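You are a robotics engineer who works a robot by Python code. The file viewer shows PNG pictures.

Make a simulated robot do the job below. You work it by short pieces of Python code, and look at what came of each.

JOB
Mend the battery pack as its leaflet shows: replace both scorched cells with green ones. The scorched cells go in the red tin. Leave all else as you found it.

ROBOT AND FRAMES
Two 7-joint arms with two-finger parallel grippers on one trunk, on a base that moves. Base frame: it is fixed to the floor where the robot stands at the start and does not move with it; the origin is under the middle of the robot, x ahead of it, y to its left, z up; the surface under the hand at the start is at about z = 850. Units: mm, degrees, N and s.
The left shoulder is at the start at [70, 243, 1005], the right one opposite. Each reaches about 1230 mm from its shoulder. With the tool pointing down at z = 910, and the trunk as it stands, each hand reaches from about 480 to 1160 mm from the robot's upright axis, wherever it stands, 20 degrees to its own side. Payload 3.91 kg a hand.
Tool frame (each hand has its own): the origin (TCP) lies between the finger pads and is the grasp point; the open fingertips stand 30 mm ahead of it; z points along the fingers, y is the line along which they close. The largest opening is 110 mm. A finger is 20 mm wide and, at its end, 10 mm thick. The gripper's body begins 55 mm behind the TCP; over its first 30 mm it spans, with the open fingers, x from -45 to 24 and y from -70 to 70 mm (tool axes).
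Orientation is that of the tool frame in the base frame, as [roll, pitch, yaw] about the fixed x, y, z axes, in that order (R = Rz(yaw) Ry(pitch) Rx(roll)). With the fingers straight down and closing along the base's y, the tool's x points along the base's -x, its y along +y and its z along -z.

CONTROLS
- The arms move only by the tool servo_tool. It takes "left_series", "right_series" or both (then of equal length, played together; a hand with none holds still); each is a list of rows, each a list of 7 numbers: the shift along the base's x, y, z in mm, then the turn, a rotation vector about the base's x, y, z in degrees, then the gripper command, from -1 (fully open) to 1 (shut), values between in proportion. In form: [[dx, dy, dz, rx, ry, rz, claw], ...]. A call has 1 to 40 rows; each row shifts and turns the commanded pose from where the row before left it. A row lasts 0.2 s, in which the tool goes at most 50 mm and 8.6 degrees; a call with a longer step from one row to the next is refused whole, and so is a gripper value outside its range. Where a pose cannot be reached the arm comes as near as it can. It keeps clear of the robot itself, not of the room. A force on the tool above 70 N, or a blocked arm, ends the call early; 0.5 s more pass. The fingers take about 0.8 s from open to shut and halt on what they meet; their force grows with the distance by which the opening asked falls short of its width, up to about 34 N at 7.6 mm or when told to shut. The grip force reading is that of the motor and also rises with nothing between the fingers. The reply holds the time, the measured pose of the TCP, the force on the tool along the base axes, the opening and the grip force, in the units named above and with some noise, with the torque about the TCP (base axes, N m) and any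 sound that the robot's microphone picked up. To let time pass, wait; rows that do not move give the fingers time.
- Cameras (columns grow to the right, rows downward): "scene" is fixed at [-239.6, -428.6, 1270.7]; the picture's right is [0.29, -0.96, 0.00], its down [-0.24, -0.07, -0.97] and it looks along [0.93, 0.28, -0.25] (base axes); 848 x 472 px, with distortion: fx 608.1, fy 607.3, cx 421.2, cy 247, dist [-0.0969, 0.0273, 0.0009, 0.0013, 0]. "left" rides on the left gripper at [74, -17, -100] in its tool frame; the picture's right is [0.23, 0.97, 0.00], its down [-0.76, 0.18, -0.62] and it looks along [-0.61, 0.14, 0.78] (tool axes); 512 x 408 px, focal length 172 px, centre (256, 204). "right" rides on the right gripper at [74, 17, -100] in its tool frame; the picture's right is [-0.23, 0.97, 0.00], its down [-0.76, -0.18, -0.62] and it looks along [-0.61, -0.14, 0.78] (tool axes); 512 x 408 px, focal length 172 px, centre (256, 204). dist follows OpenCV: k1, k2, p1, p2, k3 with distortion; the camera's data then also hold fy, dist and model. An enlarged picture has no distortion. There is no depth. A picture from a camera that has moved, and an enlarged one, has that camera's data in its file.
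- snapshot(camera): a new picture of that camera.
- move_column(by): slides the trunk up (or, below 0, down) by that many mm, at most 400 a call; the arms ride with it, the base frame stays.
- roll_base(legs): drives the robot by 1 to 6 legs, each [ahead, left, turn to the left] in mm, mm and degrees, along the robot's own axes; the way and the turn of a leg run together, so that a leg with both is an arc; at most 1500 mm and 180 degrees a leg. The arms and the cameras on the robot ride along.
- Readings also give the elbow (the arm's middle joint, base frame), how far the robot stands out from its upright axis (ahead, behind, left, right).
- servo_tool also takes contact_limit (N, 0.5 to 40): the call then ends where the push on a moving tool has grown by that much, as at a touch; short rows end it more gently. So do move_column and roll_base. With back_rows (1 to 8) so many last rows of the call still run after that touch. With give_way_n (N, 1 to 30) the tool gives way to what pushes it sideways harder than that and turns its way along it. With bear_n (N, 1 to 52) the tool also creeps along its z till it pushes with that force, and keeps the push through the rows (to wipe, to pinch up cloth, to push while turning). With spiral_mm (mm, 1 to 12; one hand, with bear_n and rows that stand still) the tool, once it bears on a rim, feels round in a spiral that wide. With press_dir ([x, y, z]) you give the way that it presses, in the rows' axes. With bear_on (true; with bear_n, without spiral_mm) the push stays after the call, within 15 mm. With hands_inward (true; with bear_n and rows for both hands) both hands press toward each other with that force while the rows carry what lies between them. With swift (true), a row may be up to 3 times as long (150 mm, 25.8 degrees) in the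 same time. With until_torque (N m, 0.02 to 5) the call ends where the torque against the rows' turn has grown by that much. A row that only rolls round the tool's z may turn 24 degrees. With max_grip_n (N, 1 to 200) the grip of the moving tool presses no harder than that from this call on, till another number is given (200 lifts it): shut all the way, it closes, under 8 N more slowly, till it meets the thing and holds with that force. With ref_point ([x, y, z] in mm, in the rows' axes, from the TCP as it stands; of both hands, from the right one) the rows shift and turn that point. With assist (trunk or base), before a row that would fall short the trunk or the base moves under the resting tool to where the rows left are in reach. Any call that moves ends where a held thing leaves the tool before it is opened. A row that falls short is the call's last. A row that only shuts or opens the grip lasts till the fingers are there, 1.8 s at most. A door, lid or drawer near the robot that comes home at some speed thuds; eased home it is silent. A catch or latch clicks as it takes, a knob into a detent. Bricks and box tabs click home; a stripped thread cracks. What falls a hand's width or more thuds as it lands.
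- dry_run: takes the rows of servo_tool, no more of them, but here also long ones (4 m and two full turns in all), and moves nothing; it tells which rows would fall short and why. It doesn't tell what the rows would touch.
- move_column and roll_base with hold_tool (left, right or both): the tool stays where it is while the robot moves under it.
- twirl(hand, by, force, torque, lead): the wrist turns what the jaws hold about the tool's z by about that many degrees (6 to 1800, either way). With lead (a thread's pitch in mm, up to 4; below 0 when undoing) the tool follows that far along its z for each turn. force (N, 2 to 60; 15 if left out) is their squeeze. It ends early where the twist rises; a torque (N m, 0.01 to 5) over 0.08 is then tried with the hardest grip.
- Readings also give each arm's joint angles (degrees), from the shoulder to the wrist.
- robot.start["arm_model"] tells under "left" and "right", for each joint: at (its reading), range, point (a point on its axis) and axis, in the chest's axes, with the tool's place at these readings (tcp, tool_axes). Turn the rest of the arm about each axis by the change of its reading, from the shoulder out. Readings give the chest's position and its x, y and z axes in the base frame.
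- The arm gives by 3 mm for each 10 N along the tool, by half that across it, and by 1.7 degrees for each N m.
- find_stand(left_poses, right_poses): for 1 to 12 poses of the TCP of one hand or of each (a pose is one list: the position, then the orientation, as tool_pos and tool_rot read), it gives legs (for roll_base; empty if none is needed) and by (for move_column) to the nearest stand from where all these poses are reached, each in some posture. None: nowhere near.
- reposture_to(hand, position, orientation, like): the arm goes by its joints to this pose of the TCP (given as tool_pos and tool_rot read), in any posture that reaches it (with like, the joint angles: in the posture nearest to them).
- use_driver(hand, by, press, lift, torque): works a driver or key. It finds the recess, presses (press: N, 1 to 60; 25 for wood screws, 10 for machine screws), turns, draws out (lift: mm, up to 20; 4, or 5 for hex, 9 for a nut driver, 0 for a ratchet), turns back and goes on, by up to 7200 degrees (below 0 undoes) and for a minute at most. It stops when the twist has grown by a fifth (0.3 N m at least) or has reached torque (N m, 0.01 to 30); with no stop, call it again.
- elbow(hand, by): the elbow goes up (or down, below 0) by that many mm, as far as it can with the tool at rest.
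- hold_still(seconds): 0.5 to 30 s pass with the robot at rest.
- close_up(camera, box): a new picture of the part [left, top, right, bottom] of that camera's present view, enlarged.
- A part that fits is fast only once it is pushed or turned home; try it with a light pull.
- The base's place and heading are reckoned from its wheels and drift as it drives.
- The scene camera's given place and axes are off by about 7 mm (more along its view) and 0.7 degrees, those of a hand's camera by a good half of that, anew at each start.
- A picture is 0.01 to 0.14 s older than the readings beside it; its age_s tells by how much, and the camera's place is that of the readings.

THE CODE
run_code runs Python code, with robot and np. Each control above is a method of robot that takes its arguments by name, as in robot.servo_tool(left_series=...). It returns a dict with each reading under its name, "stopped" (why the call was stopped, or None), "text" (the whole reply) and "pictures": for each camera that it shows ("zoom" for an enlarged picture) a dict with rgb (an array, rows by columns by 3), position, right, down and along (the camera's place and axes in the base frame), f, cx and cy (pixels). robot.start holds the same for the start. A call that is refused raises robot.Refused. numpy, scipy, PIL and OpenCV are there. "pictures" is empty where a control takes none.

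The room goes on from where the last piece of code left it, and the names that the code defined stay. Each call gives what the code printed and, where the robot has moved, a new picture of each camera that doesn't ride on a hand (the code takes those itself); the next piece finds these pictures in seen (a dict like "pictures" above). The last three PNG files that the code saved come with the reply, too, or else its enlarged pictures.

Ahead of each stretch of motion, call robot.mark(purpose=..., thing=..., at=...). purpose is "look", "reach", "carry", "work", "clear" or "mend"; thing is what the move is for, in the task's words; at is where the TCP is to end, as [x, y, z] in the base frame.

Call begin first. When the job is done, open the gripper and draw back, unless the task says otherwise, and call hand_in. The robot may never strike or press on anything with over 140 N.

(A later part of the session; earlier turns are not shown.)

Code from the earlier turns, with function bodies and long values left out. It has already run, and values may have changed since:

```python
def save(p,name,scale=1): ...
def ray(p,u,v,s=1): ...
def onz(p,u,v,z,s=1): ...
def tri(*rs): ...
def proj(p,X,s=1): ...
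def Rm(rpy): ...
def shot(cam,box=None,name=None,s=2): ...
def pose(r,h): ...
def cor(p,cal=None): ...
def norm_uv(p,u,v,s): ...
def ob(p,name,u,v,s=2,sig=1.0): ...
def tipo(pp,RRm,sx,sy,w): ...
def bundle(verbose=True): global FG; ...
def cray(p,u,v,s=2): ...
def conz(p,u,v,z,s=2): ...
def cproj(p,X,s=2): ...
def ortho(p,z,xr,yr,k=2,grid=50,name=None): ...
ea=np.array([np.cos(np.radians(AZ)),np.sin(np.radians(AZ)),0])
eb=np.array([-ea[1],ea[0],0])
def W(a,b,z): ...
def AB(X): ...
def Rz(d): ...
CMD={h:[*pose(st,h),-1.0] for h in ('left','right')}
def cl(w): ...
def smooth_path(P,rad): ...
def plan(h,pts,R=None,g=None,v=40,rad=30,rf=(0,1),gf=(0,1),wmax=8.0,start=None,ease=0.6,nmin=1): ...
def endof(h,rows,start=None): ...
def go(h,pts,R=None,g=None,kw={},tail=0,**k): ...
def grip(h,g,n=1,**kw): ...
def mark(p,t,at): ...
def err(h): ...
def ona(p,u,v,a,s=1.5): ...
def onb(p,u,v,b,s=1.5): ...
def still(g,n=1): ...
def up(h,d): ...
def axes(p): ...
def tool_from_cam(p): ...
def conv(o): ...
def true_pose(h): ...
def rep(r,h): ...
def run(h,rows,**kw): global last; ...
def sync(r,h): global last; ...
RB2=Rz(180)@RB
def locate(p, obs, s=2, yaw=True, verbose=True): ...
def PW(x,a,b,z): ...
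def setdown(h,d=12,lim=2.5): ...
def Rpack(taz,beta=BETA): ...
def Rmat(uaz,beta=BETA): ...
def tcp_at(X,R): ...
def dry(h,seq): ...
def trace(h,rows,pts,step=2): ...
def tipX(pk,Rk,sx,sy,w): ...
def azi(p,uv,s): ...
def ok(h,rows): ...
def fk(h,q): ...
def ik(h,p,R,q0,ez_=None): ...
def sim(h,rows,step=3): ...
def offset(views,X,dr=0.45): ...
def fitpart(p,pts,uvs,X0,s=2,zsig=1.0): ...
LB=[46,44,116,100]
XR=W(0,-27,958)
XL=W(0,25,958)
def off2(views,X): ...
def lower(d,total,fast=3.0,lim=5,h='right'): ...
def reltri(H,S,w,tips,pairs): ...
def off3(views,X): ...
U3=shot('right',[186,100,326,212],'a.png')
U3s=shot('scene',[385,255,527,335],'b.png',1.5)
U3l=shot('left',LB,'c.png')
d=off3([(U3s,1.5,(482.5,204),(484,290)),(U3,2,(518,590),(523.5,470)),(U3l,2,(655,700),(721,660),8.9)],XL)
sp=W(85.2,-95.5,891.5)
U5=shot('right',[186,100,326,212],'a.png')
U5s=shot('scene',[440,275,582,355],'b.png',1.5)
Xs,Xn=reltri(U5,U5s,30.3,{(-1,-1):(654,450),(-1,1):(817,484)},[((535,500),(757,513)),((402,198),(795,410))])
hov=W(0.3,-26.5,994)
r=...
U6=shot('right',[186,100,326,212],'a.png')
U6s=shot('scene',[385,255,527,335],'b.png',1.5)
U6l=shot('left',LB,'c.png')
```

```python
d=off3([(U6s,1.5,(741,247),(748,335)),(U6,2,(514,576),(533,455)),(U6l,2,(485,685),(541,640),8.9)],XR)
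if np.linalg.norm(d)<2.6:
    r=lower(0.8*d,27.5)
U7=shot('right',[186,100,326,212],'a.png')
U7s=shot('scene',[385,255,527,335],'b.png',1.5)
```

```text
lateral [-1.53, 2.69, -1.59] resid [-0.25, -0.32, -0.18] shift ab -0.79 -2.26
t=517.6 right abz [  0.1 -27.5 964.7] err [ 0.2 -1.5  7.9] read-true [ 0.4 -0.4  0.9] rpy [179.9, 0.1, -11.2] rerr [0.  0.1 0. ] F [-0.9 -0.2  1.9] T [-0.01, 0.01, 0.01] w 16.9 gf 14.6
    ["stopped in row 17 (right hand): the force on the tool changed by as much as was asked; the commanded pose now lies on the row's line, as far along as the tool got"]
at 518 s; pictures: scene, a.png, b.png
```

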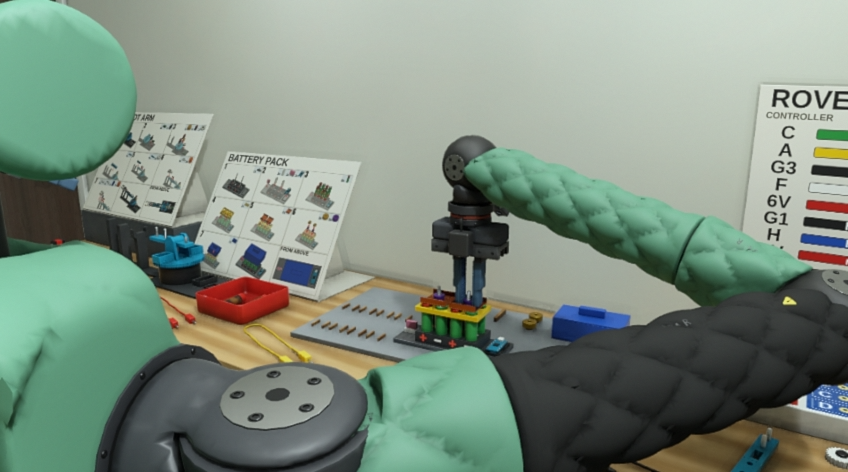

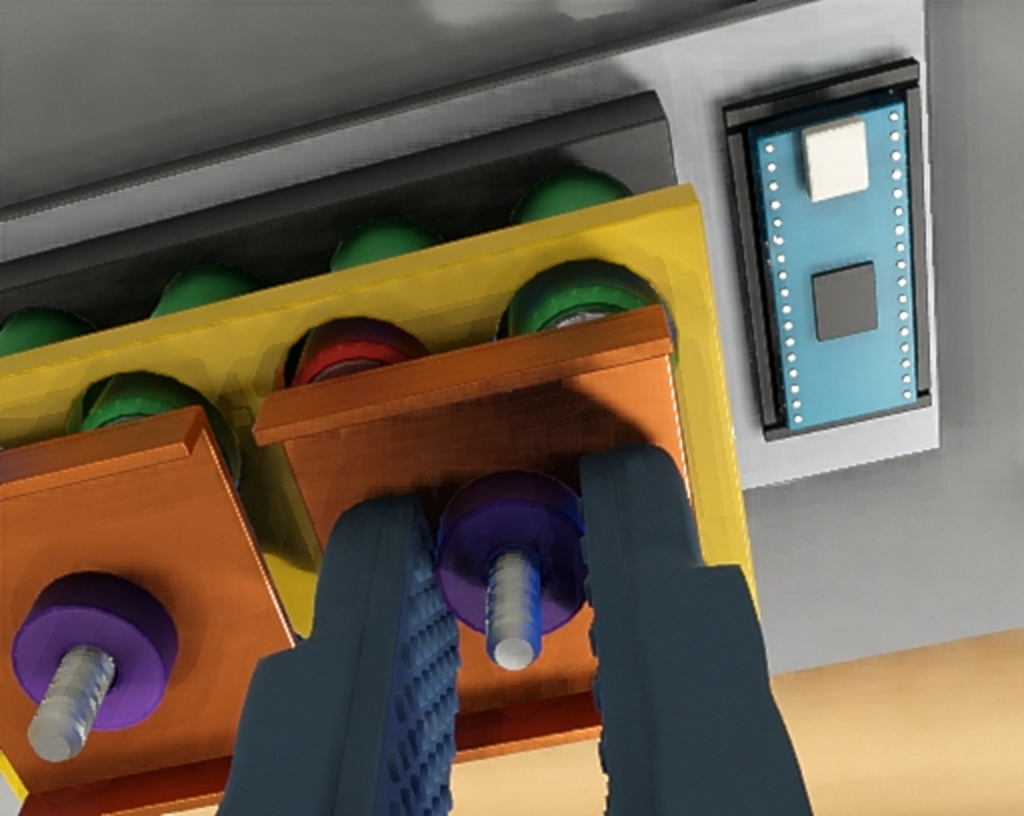

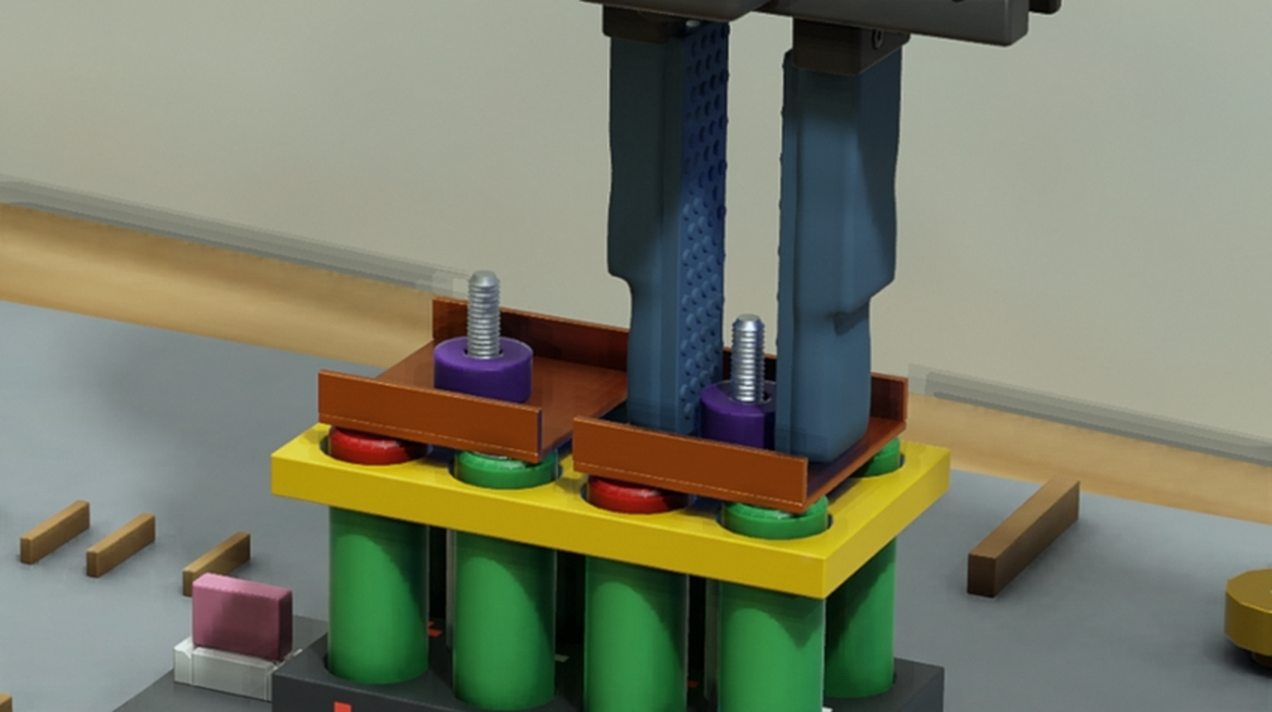

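```python
mark('clear','right purple spacer',up('right',35))
grip('right',cl(30))
npos=W(124.5,-90.8,894.6)
mark('reach','left brass nut',npos)
r=go('right',[up('right',48),npos+[0,0,110],npos+[0,0,17]],RB2,cl(36),rad=[18,50],gf=(0.3,0.7))
V1=shot('right',[186,100,326,212],'a.png')
V1s=shot('scene',[440,275,582,355],'b.png',1.5)
```

```text
t=518.1 right abz [ -0.2 -27.  964.3] err [-0.3  0.5 -0.4] read-true [ 0.9 -0.4  1. ] rpy [179.7, 0.1, -11.3] rerr [-0.  -0.1 -0. ] F [-0.6  0.2  0.2] T [0.01, -0.01, 0.02] w 30.3 gf 0.0
t=520.8 right abz [124.7 -91.9 910.5] err [ 0.2 -1.1 -1.1] read-true [-0.6  1.7 -0.6] rpy [-179.9, 0.0, -10.8] rerr [0.1 0.  0. ] F [-0.1 -0.1 -0.2] T [0.01, -0.02, -0.03] w 35.0 gf 0.1
at 521 s; pictures: scene, a.png, b.png
```

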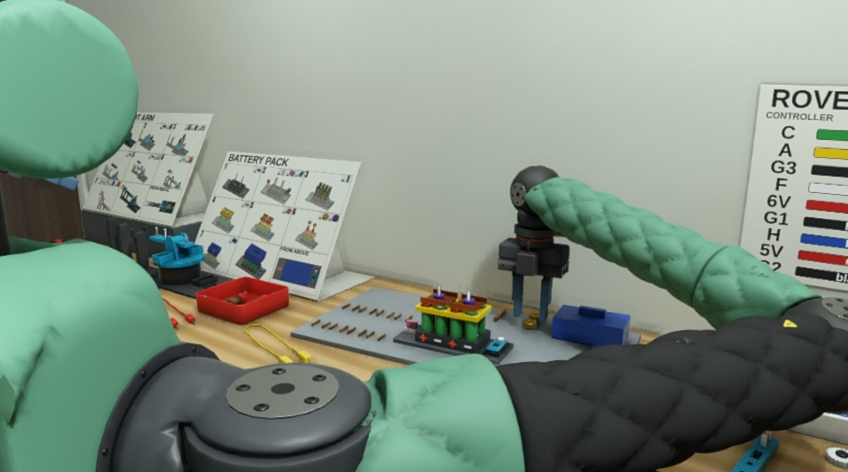

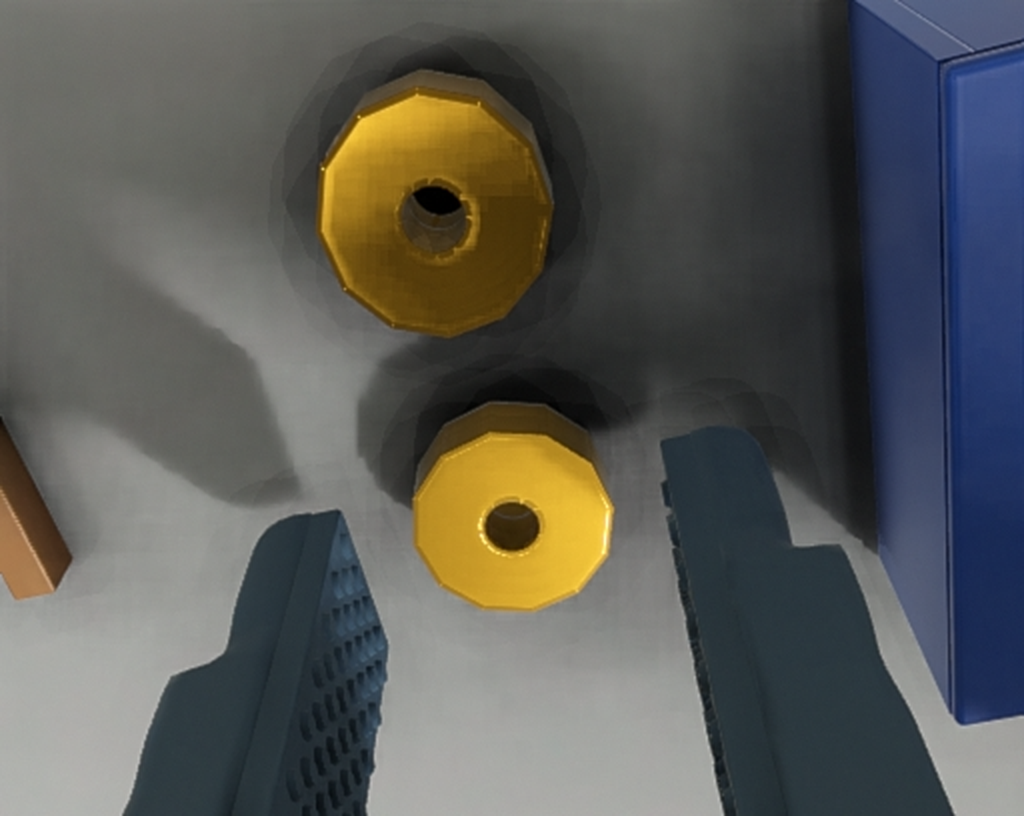

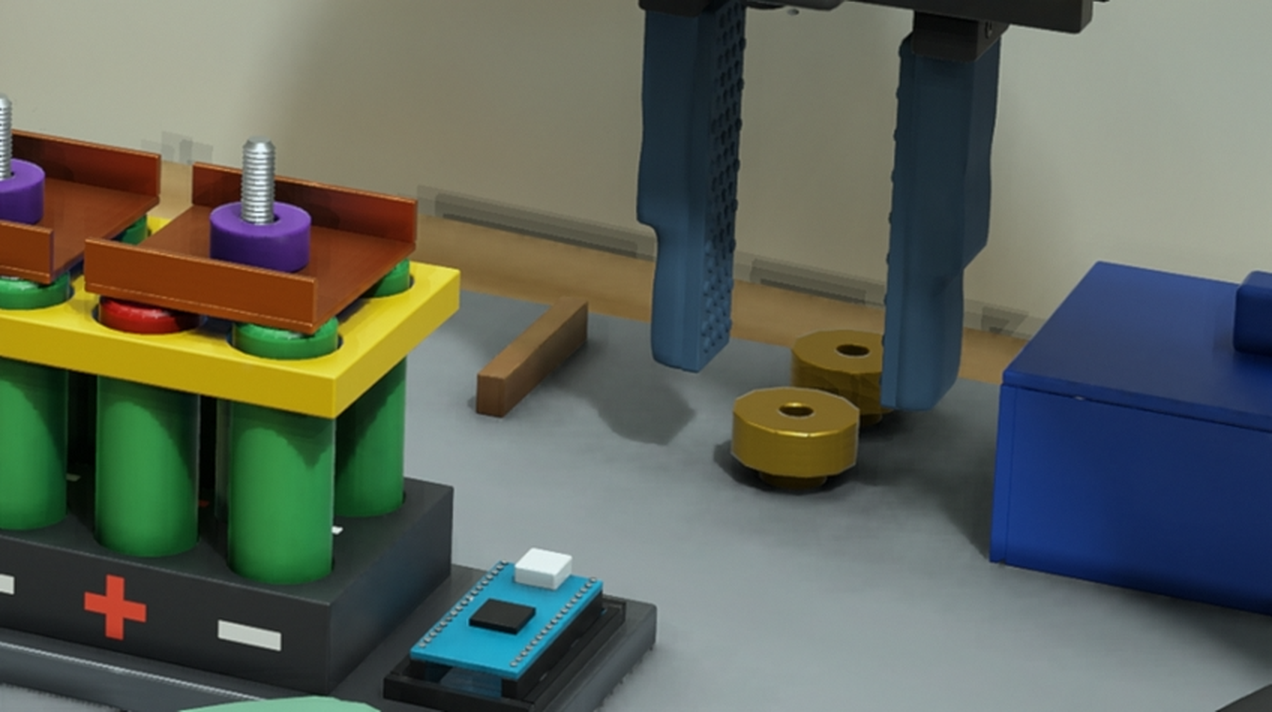

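```python
Xn,Xn2=reltri(V1,V1s,35.0,{(-1,-1):(698,371),(-1,1):(882,405)},[((512,527),(795,410)),((436,220),(853,350))])
print(Xn,AB(Xn),Xn2,AB(Xn2))
print(CMD['right'][0],AB(CMD['right'][0]))
import inspect
```

```text
px [1.9 5.4] at [123.7 -90.8 872.4] [0.1 0.1]
px [1.9 5.4] at [160.7 -91.2 872.2] [0.1 0.1]
[ 747.4 -334.1  872.4] [123.7 -90.8 872.4] [ 783.7 -341.5  872.2] [160.7 -91.2 872.2]
[ 748.2 -335.5  910.5] [124.7 -91.9 910.5]
at 521 s; pictures: none, as the robot has not moved
```

```python
mark('reach','left brass nut',Xn+[0,0,21.5])
r=go('right',[Xn+[0,0,21.5]],RB2,v=5,ease=0.3,kw=dict(contact_limit=4))
print(r['stopped'])
V2=shot('right',[160,60,346,238],'a.png')
V2s=shot('scene',[440,275,582,355],'b.png',1.5)
```

```text
t=521.9 right abz [122.8 -91.1 897.4] err [-0.9 -0.3  3.4] read-true [ 1.2 -0.2 -1.1] rpy [-179.9, 0.0, -10.8] rerr [0.  0.1 0. ] F [-0.9 -0.9 -0.2] T [-0.01, -0.07, -0.01] w 35.0 gf 0.0
None
at 522 s; pictures: scene, a.png, b.png
```

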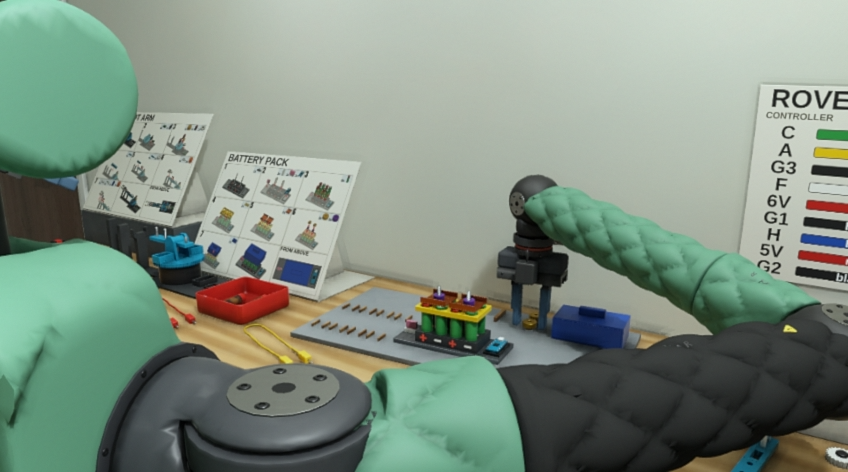

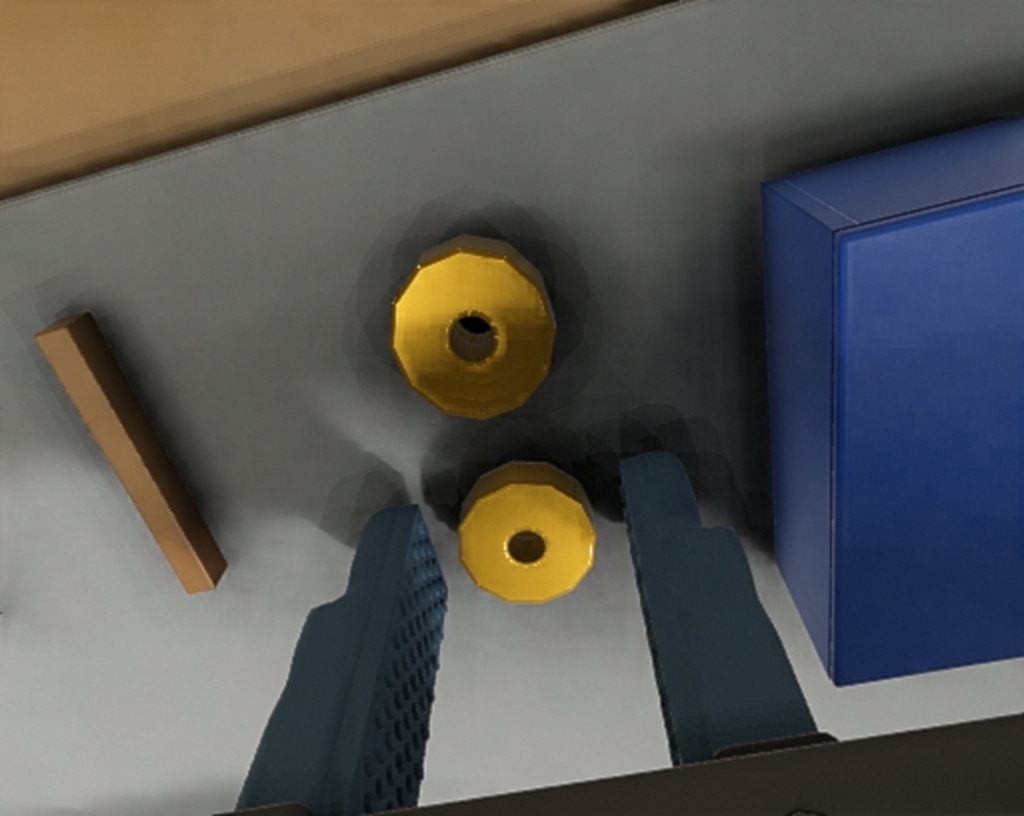

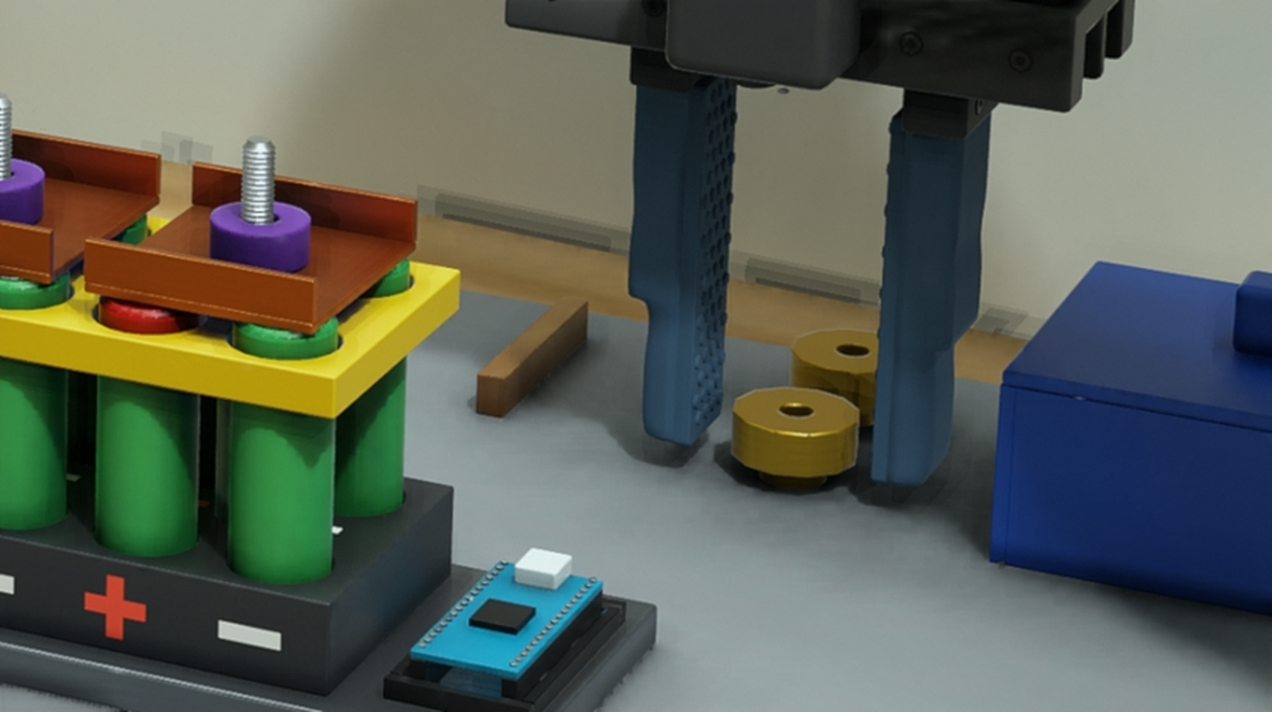

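```python
pk,Rk=tool_from_cam(V2); print(AB(pk), AB(CMD['right'][0]))
X=conz(V2,526,545,872.4); print(AB(X), Rk.T@(X-pk))
print(V2['r'].keys())
```

```text
[122.8 -91.1 897.4] [122.8 -91.1 897.4]
[122.8 -90.3 872.4] [ 0.  -0.8 25. ]
dict_keys(['stopped', 'text', '2.29 times; it has an f, cx and cy of its own'])
at 522 s; pictures: none, as the robot has not moved
```

```python
g0=CMD['right'][2]
d=0.5*eb
rows=[[float(d[0]),float(d[1]),-1.6,0,0,0,g0],[0,0,-1.6,0,0,0,g0]]
r=run('right',rows,contact_limit=4)
r=grip('right',1,max_grip_n=15)
V3=shot('right',[160,60,346,238],'a.png')
V3s=shot('scene',[440,275,582,355],'b.png',1.5)
```

```text
t=522.8 right abz [123.4 -90.3 893.2] err [ 0.6  0.3 -1. ] read-true [ 0.1 -0.6  0.5] rpy [-179.9, 0.0, -10.8] rerr [ 0.1 -0.1 -0. ] F [ 0.5 -0.3 -0.1] T [0.0, -0.03, -0.02] w 35.0 gf 0.0
t=523.9 right abz [122.1 -89.1 892.1] err [-1.2  1.2 -1. ] read-true [ 0.7 -0.3 -0. ] rpy [-179.9, -0.2, -10.8] rerr [-0.1 -0.2 -0. ] F [ 0.1 -0.3  0.4] T [0.0, 0.06, 0.02] w 24.4 gf 12.4
at 524 s; pictures: scene, a.png, b.png
```

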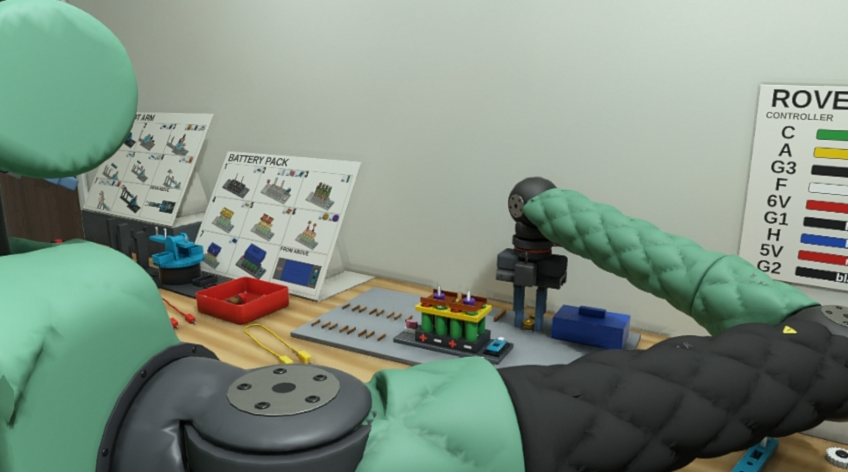

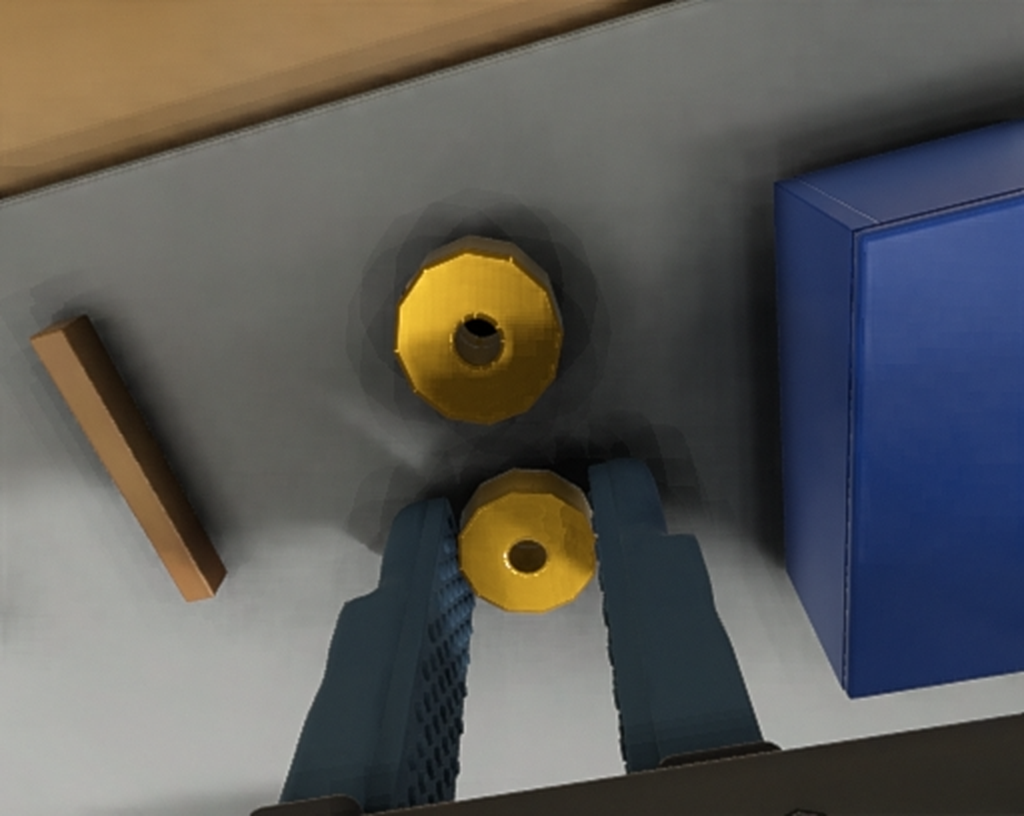

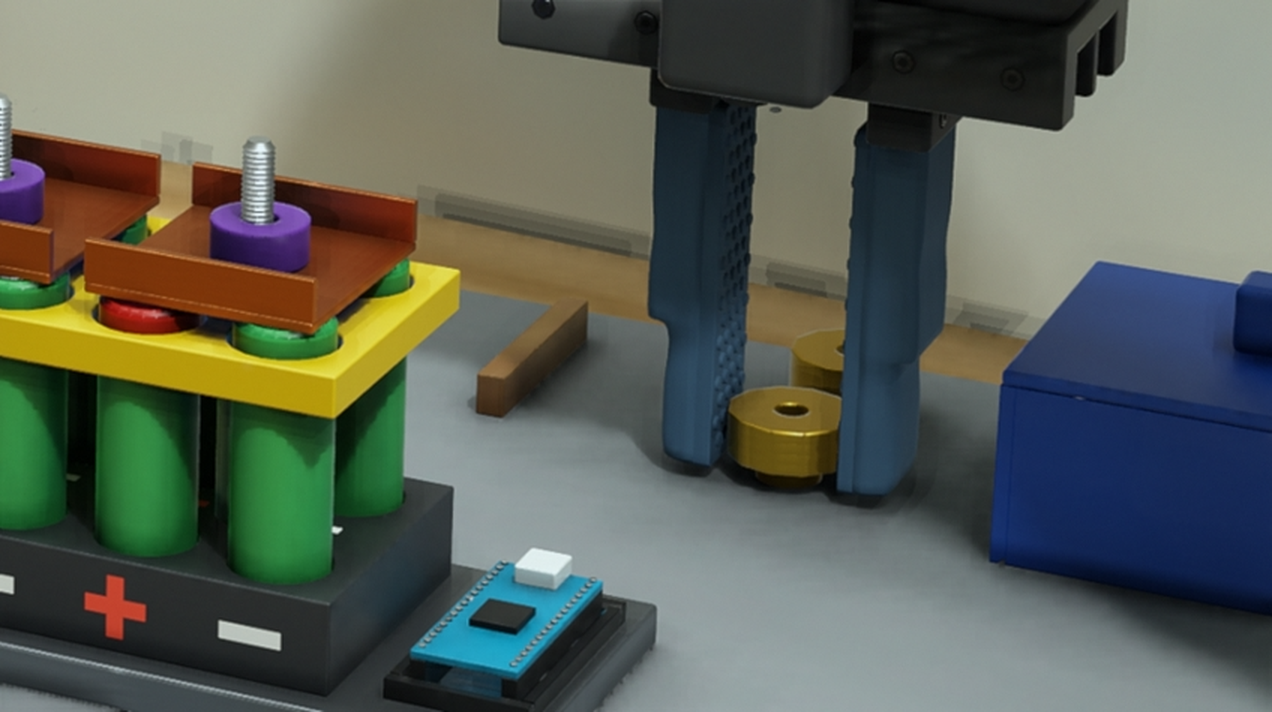

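```python
pk,Rk=tool_from_cam(V3)
X=conz(V3,527,555,872.4); offn=Rk.T@(X-pk); print(AB(X), offn)
print(AB(XL),AB(XR))
tgt=XL.copy(); tgt[2]=958.4+4.5+13+offn[2]; tgt[:2]-=(RB2@offn)[:2]
print(AB(tgt))
p0=CMD['right'][0]
pts=[np.array([p0[0],p0[1],1015.]),np.array([tgt[0],tgt[1],1015.]),tgt]
rows=plan('right',pts,RB2,v=32,rad=22)
if ok('right',rows):
    mark('carry','left brass nut',tgt)
    r=run('right',rows+[[0,0,0,0,0,0,1.0]])
    V4=shot('right',[186,100,326,212],'a.png')
    V4s=shot('scene',[385,255,527,335],'b.png',1.5)
    V4l=shot('left',LB,'c.png')
```

```text
[123.2 -88.7 872.4] [ 1.  -0.4 19.7]
[ -0.  25. 958.] [ -0. -27. 958.]
[ -1.   24.6 995.6]
15 every row is in reach
t=527.4 right abz [  0.5  24.2 995.7] err [ 1.5 -0.4  0. ] read-true [-0.7 -0.   1.1] rpy [180.0, -0.1, -10.8] rerr [-0.  -0.1  0.1] F [ 0.3  0.1 -0.4] T [0.01, 0.01, 0.01] w 24.4 gf 12.0
at 527 s; pictures: scene, a.png, b.png, c.png
```

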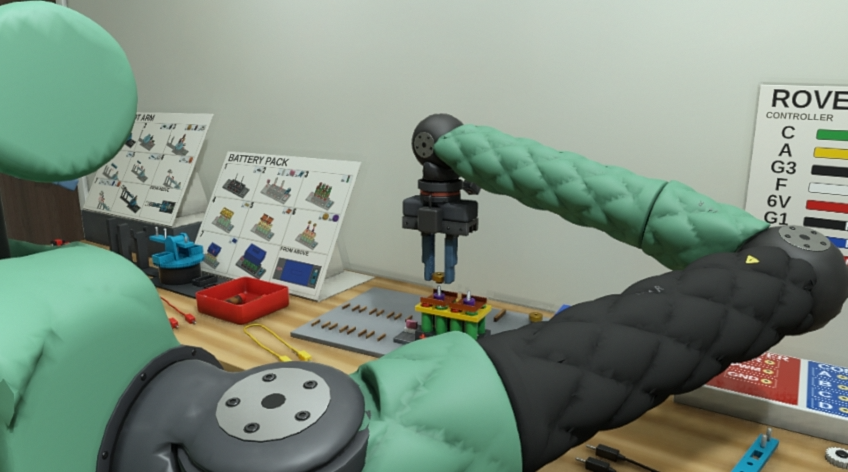

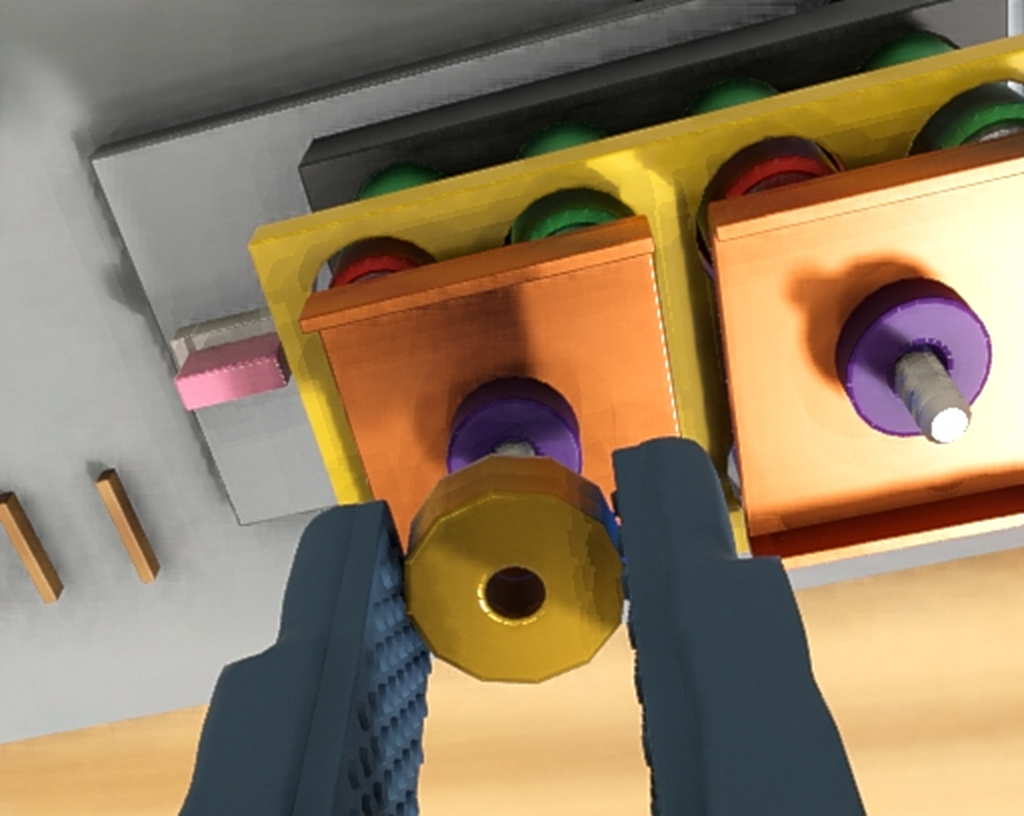

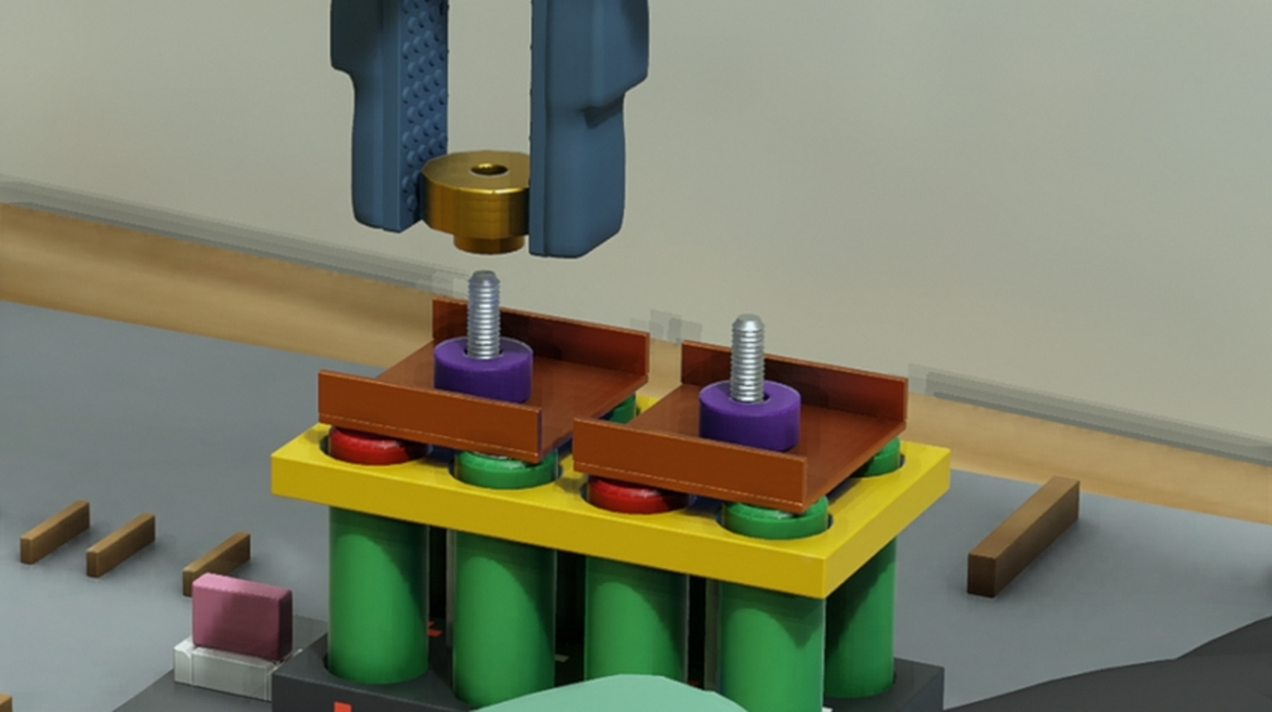

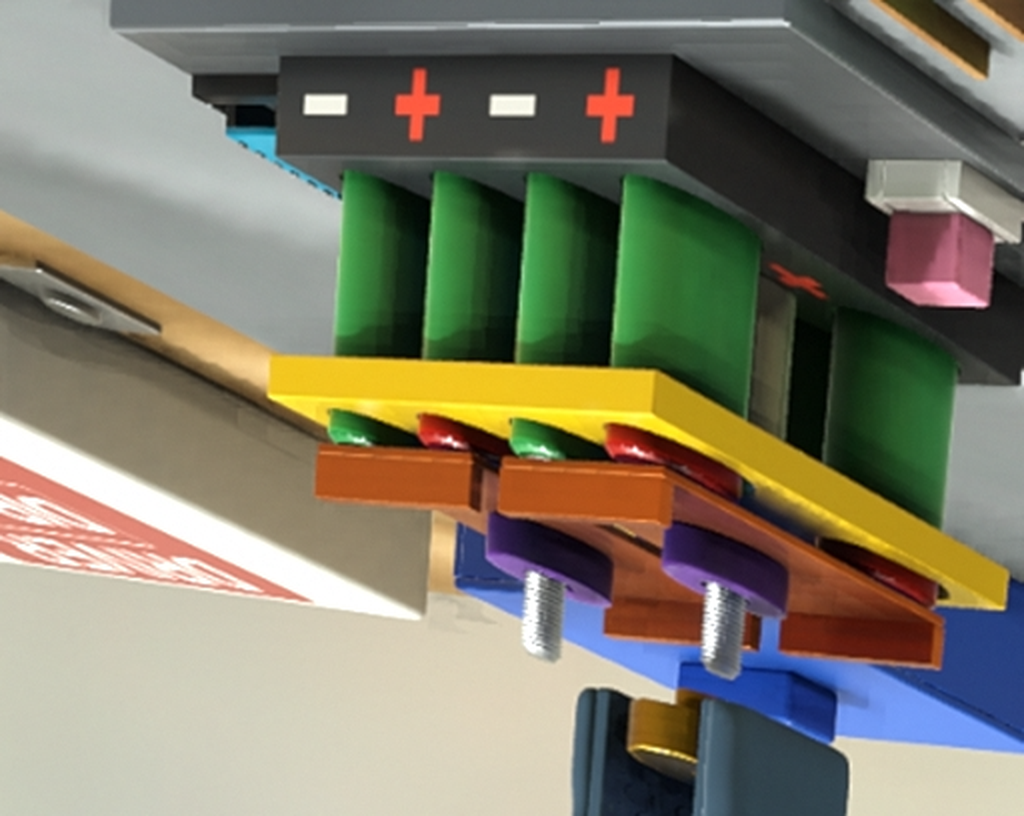

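```python
d=off3([(V4,2,(515,592),(514,449)),(V4s,1.5,(489,210),(484,280)),(V4l,2,(629,725),(721,660),12.3)],XL)
d2=off3([(V4,2,(515,592),(514,449)),(V4s,1.5,(489,240),(484,280)),(V4l,2,(677,697),(721,660),6.6)],XL)
A=shot('scene',[428,268,452,300],'a.png',1.5)
B=shot('left',[84,86,102,100],'b.png')
```

```text
lateral [-0.05, 0.82, -0.28] resid [-0.2, -0.15, -0.12] shift ab -0.7 0.41
lateral [-0.05, 0.86, -0.87] resid [-0.02, -0.01, -0.01] shift ab -1.22 0.35
at 527 s; pictures: a.png, b.png
```

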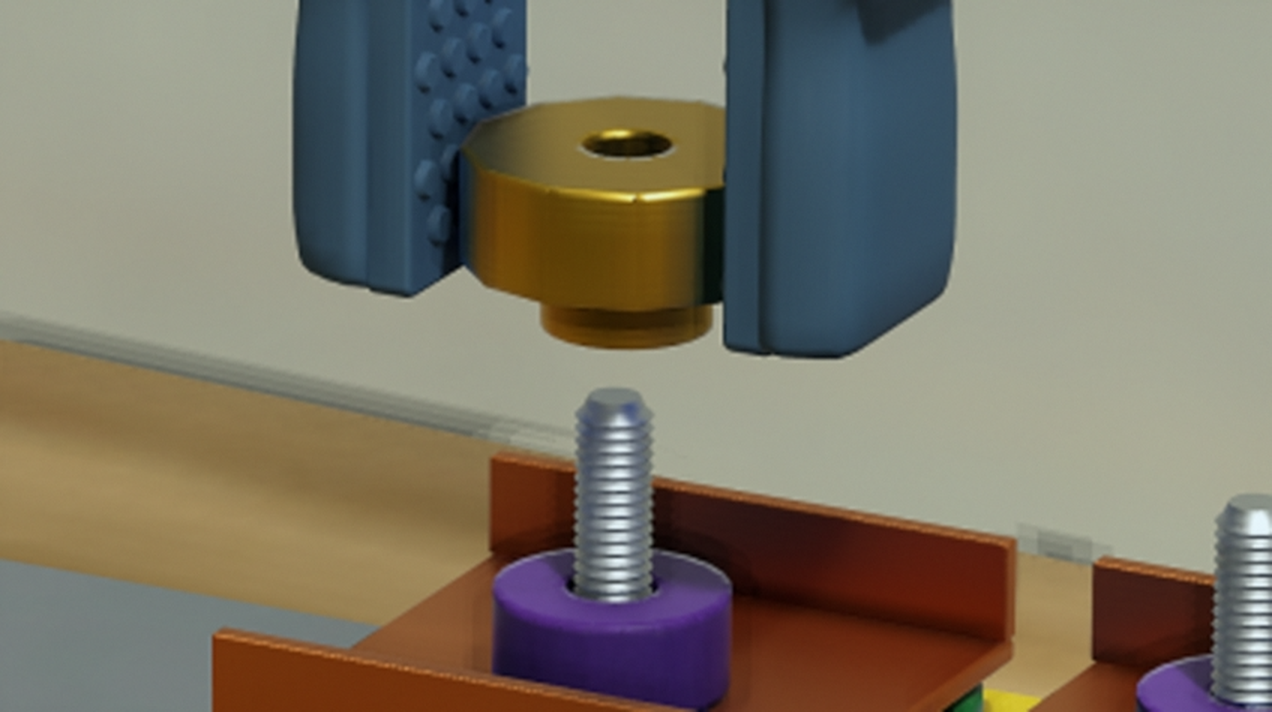

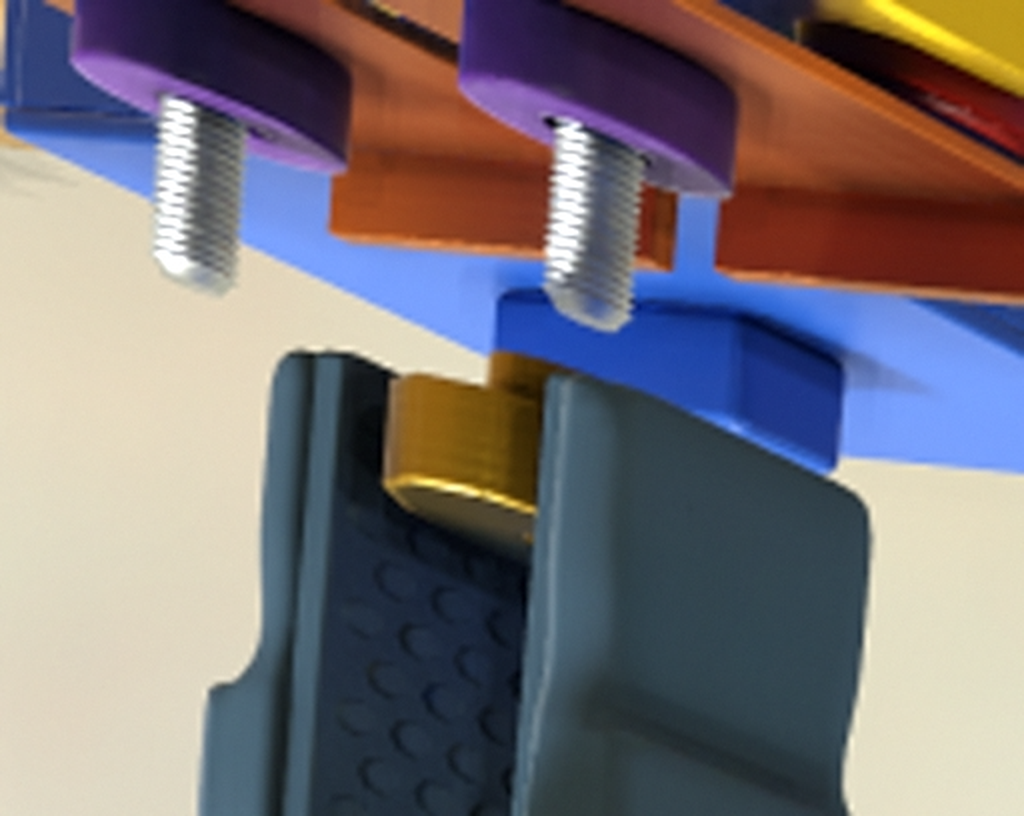

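```python
d=(-0.8*ea+0.3*eb)
mark('carry','left brass nut',up('right',-16.5)+d)
r=lower(d,17,fast=2.0,lim=4)
V5=shot('right',[186,100,326,212],'a.png')
V5s=shot('scene',[385,255,527,335],'b.png',1.5)
V5l=shot('left',LB,'c.png')
```

```text
t=530.5 right abz [ -0.7  24.8 978.3] err [-0.4  0.3  8.1] read-true [ 0.9 -0.7  1.7] rpy [-179.8, 0.0, -10.8] rerr [ 0.1  0.1 -0. ] F [-2.9  1.6  0.4] T [0.05, 0.04, 0.01] w 24.4 gf 12.3
    ["stopped in row 13 (right hand): the force on the tool changed by as much as was asked; the commanded pose now lies on the row's line, as far along as the tool got"]
at 530 s; pictures: scene, a.png, b.png, c.png
```

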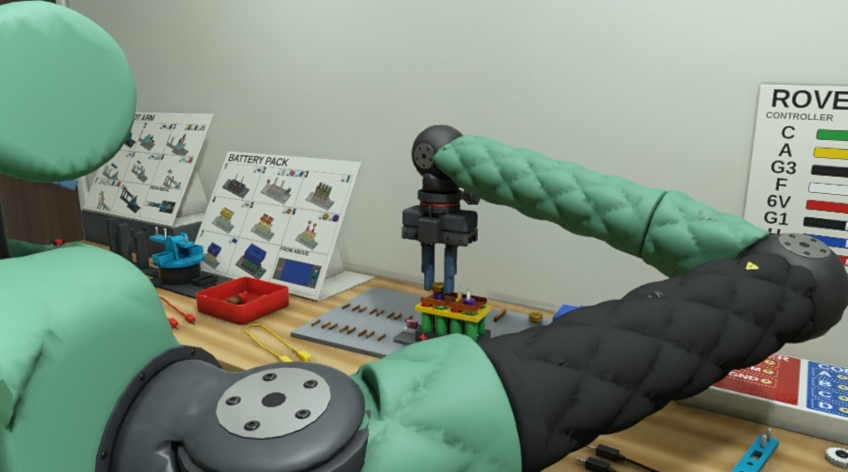

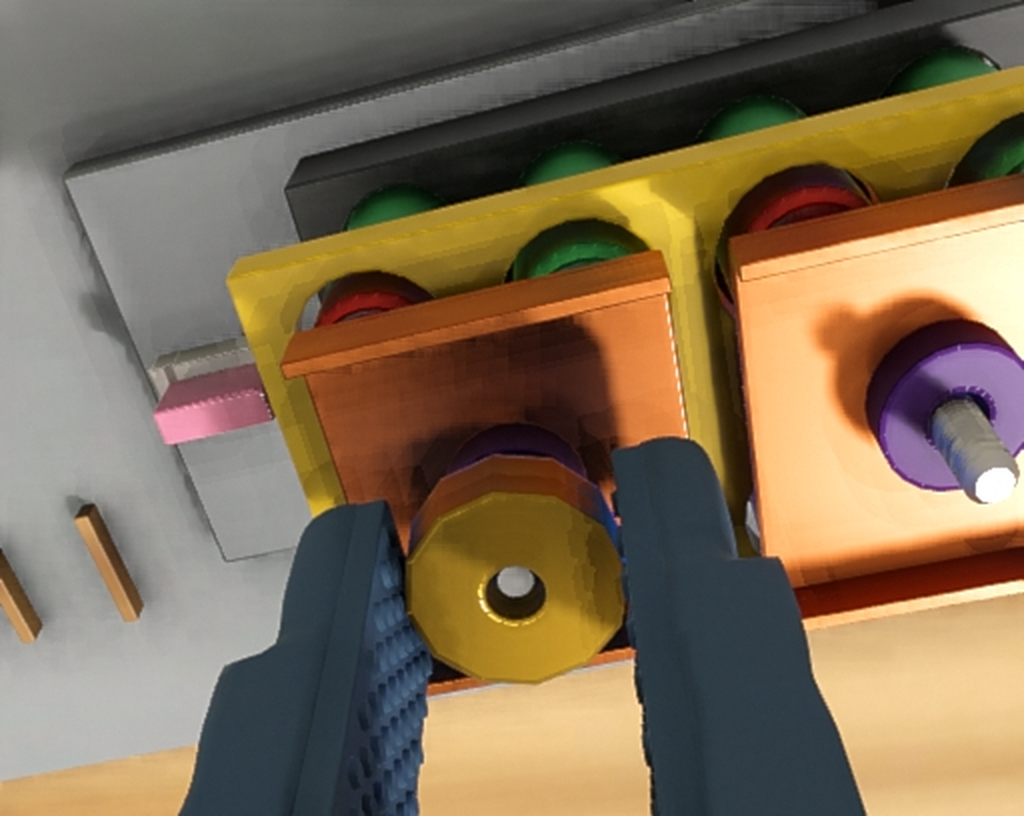

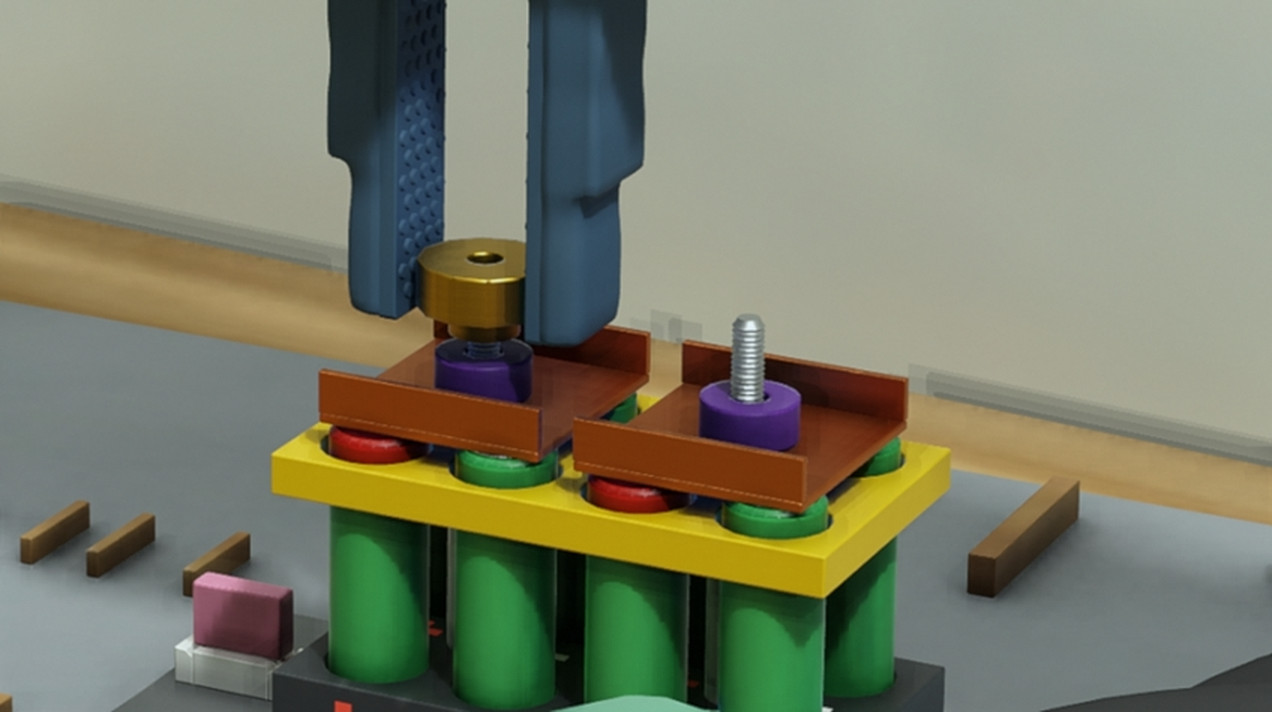

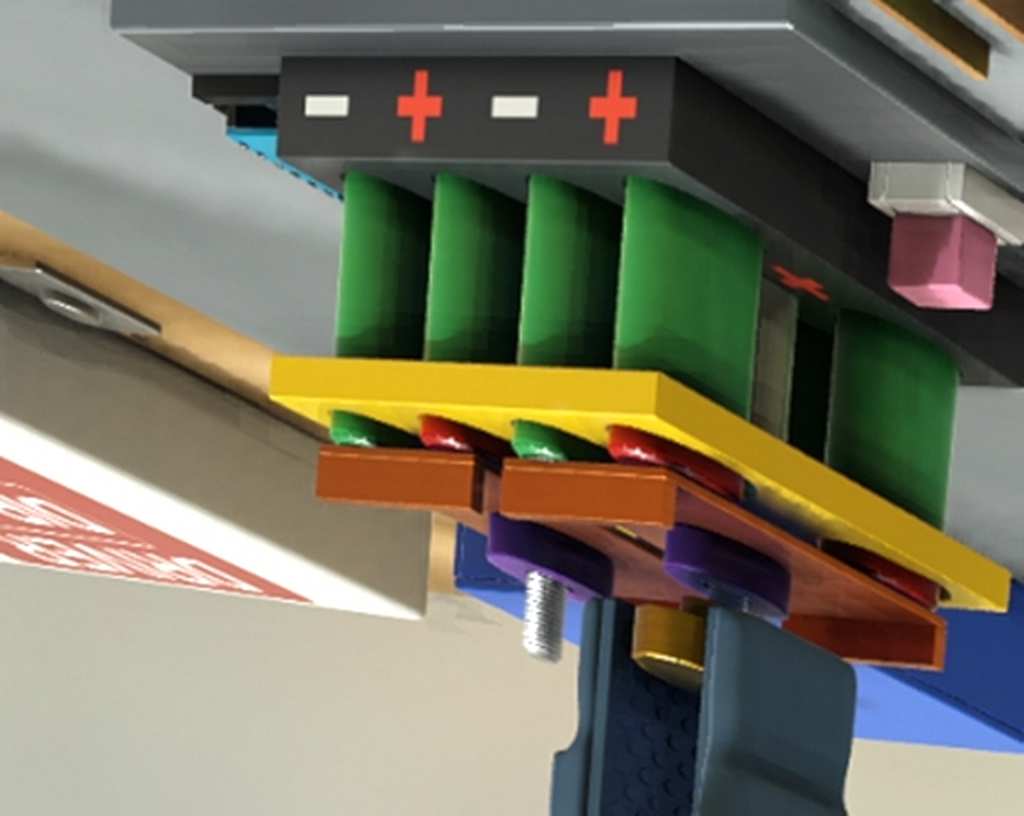

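```python
mark('work','left brass nut',up('right',-4))
r=robot.twirl(hand='right',by=1800,force=15,lead=1.0)
sync(r,'right'); print(r['text'])
V6=shot('right',[186,100,326,212],'a.png')
V6s=shot('scene',[385,255,527,335],'b.png',1.5)
V6l=shot('left',LB,'c.png')
```

```text
t=590.8 right abz [  1.6  25.7 975.3] err [ 2.3  0.9 -3.1] read-true [-1.5  0.5  2.1] rpy [-179.7, -0.3, 88.1] rerr [ 0.3 -0.2 98.8] F [ 0.5 -0.1 -0.6] T [-0.01, 0.0, 0.01] w 38.2 gf 0.1
    ['fingers rolled: 1160.0', 'strokes: 7']
time: 590.8
left_tool_pos: [518.4, 437.9, 1127.8]
left_tool_rot: [-179.3, 59.7, 146.5]
left_force: [0.2, -0.7, 0.2]
left_mean force: [-0.25, 0.05, 0.11]
left_ft_torque: [0.0, -0.05, 0.01]
left_width: 31.9
left_grasp_force: 0.1
left_joint angles: [30.8, 55.5, 26.9, 134.6, -88.0, 96.2, -167.6]
left_elbow: [249.8, 695.6, 774.6]
right_tool_pos: [647.9, -196.1, 977.4]
right_tool_rot: [-179.7, -0.3, 88.1]
right_force: [-0.1, 0.0, 0.1]
right_mean force: [0.46, -0.14, -0.6]
right_ft_torque: [-0.01, 0.0, 0.01]
right_width: 38.2
right_grasp_force: 0.1
right_joint angles: [80.7, 47.3, -59.1, 118.8, 96.1, -113.6, 163.0]
right_elbow: [457.4, -616.9, 963.4]
trunk travel left (down, up): [-451.0, 489.0]
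robot x, y, heading: [1.1, -2.8, -0.2]
stands out: [707.0, 270.0, 796.0, 710.0]
chest position: [5.9, -0.1, 1007.5]
chest axes: [[1.0, 0.0, -0.0074], [0.0, 1.0, -0.0014], [0.0074, 0.0014, 1.0]]
fingers rolled: 1160.0
strokes: 7
at 591 s; pictures: scene, a.png, b.png, c.png
```

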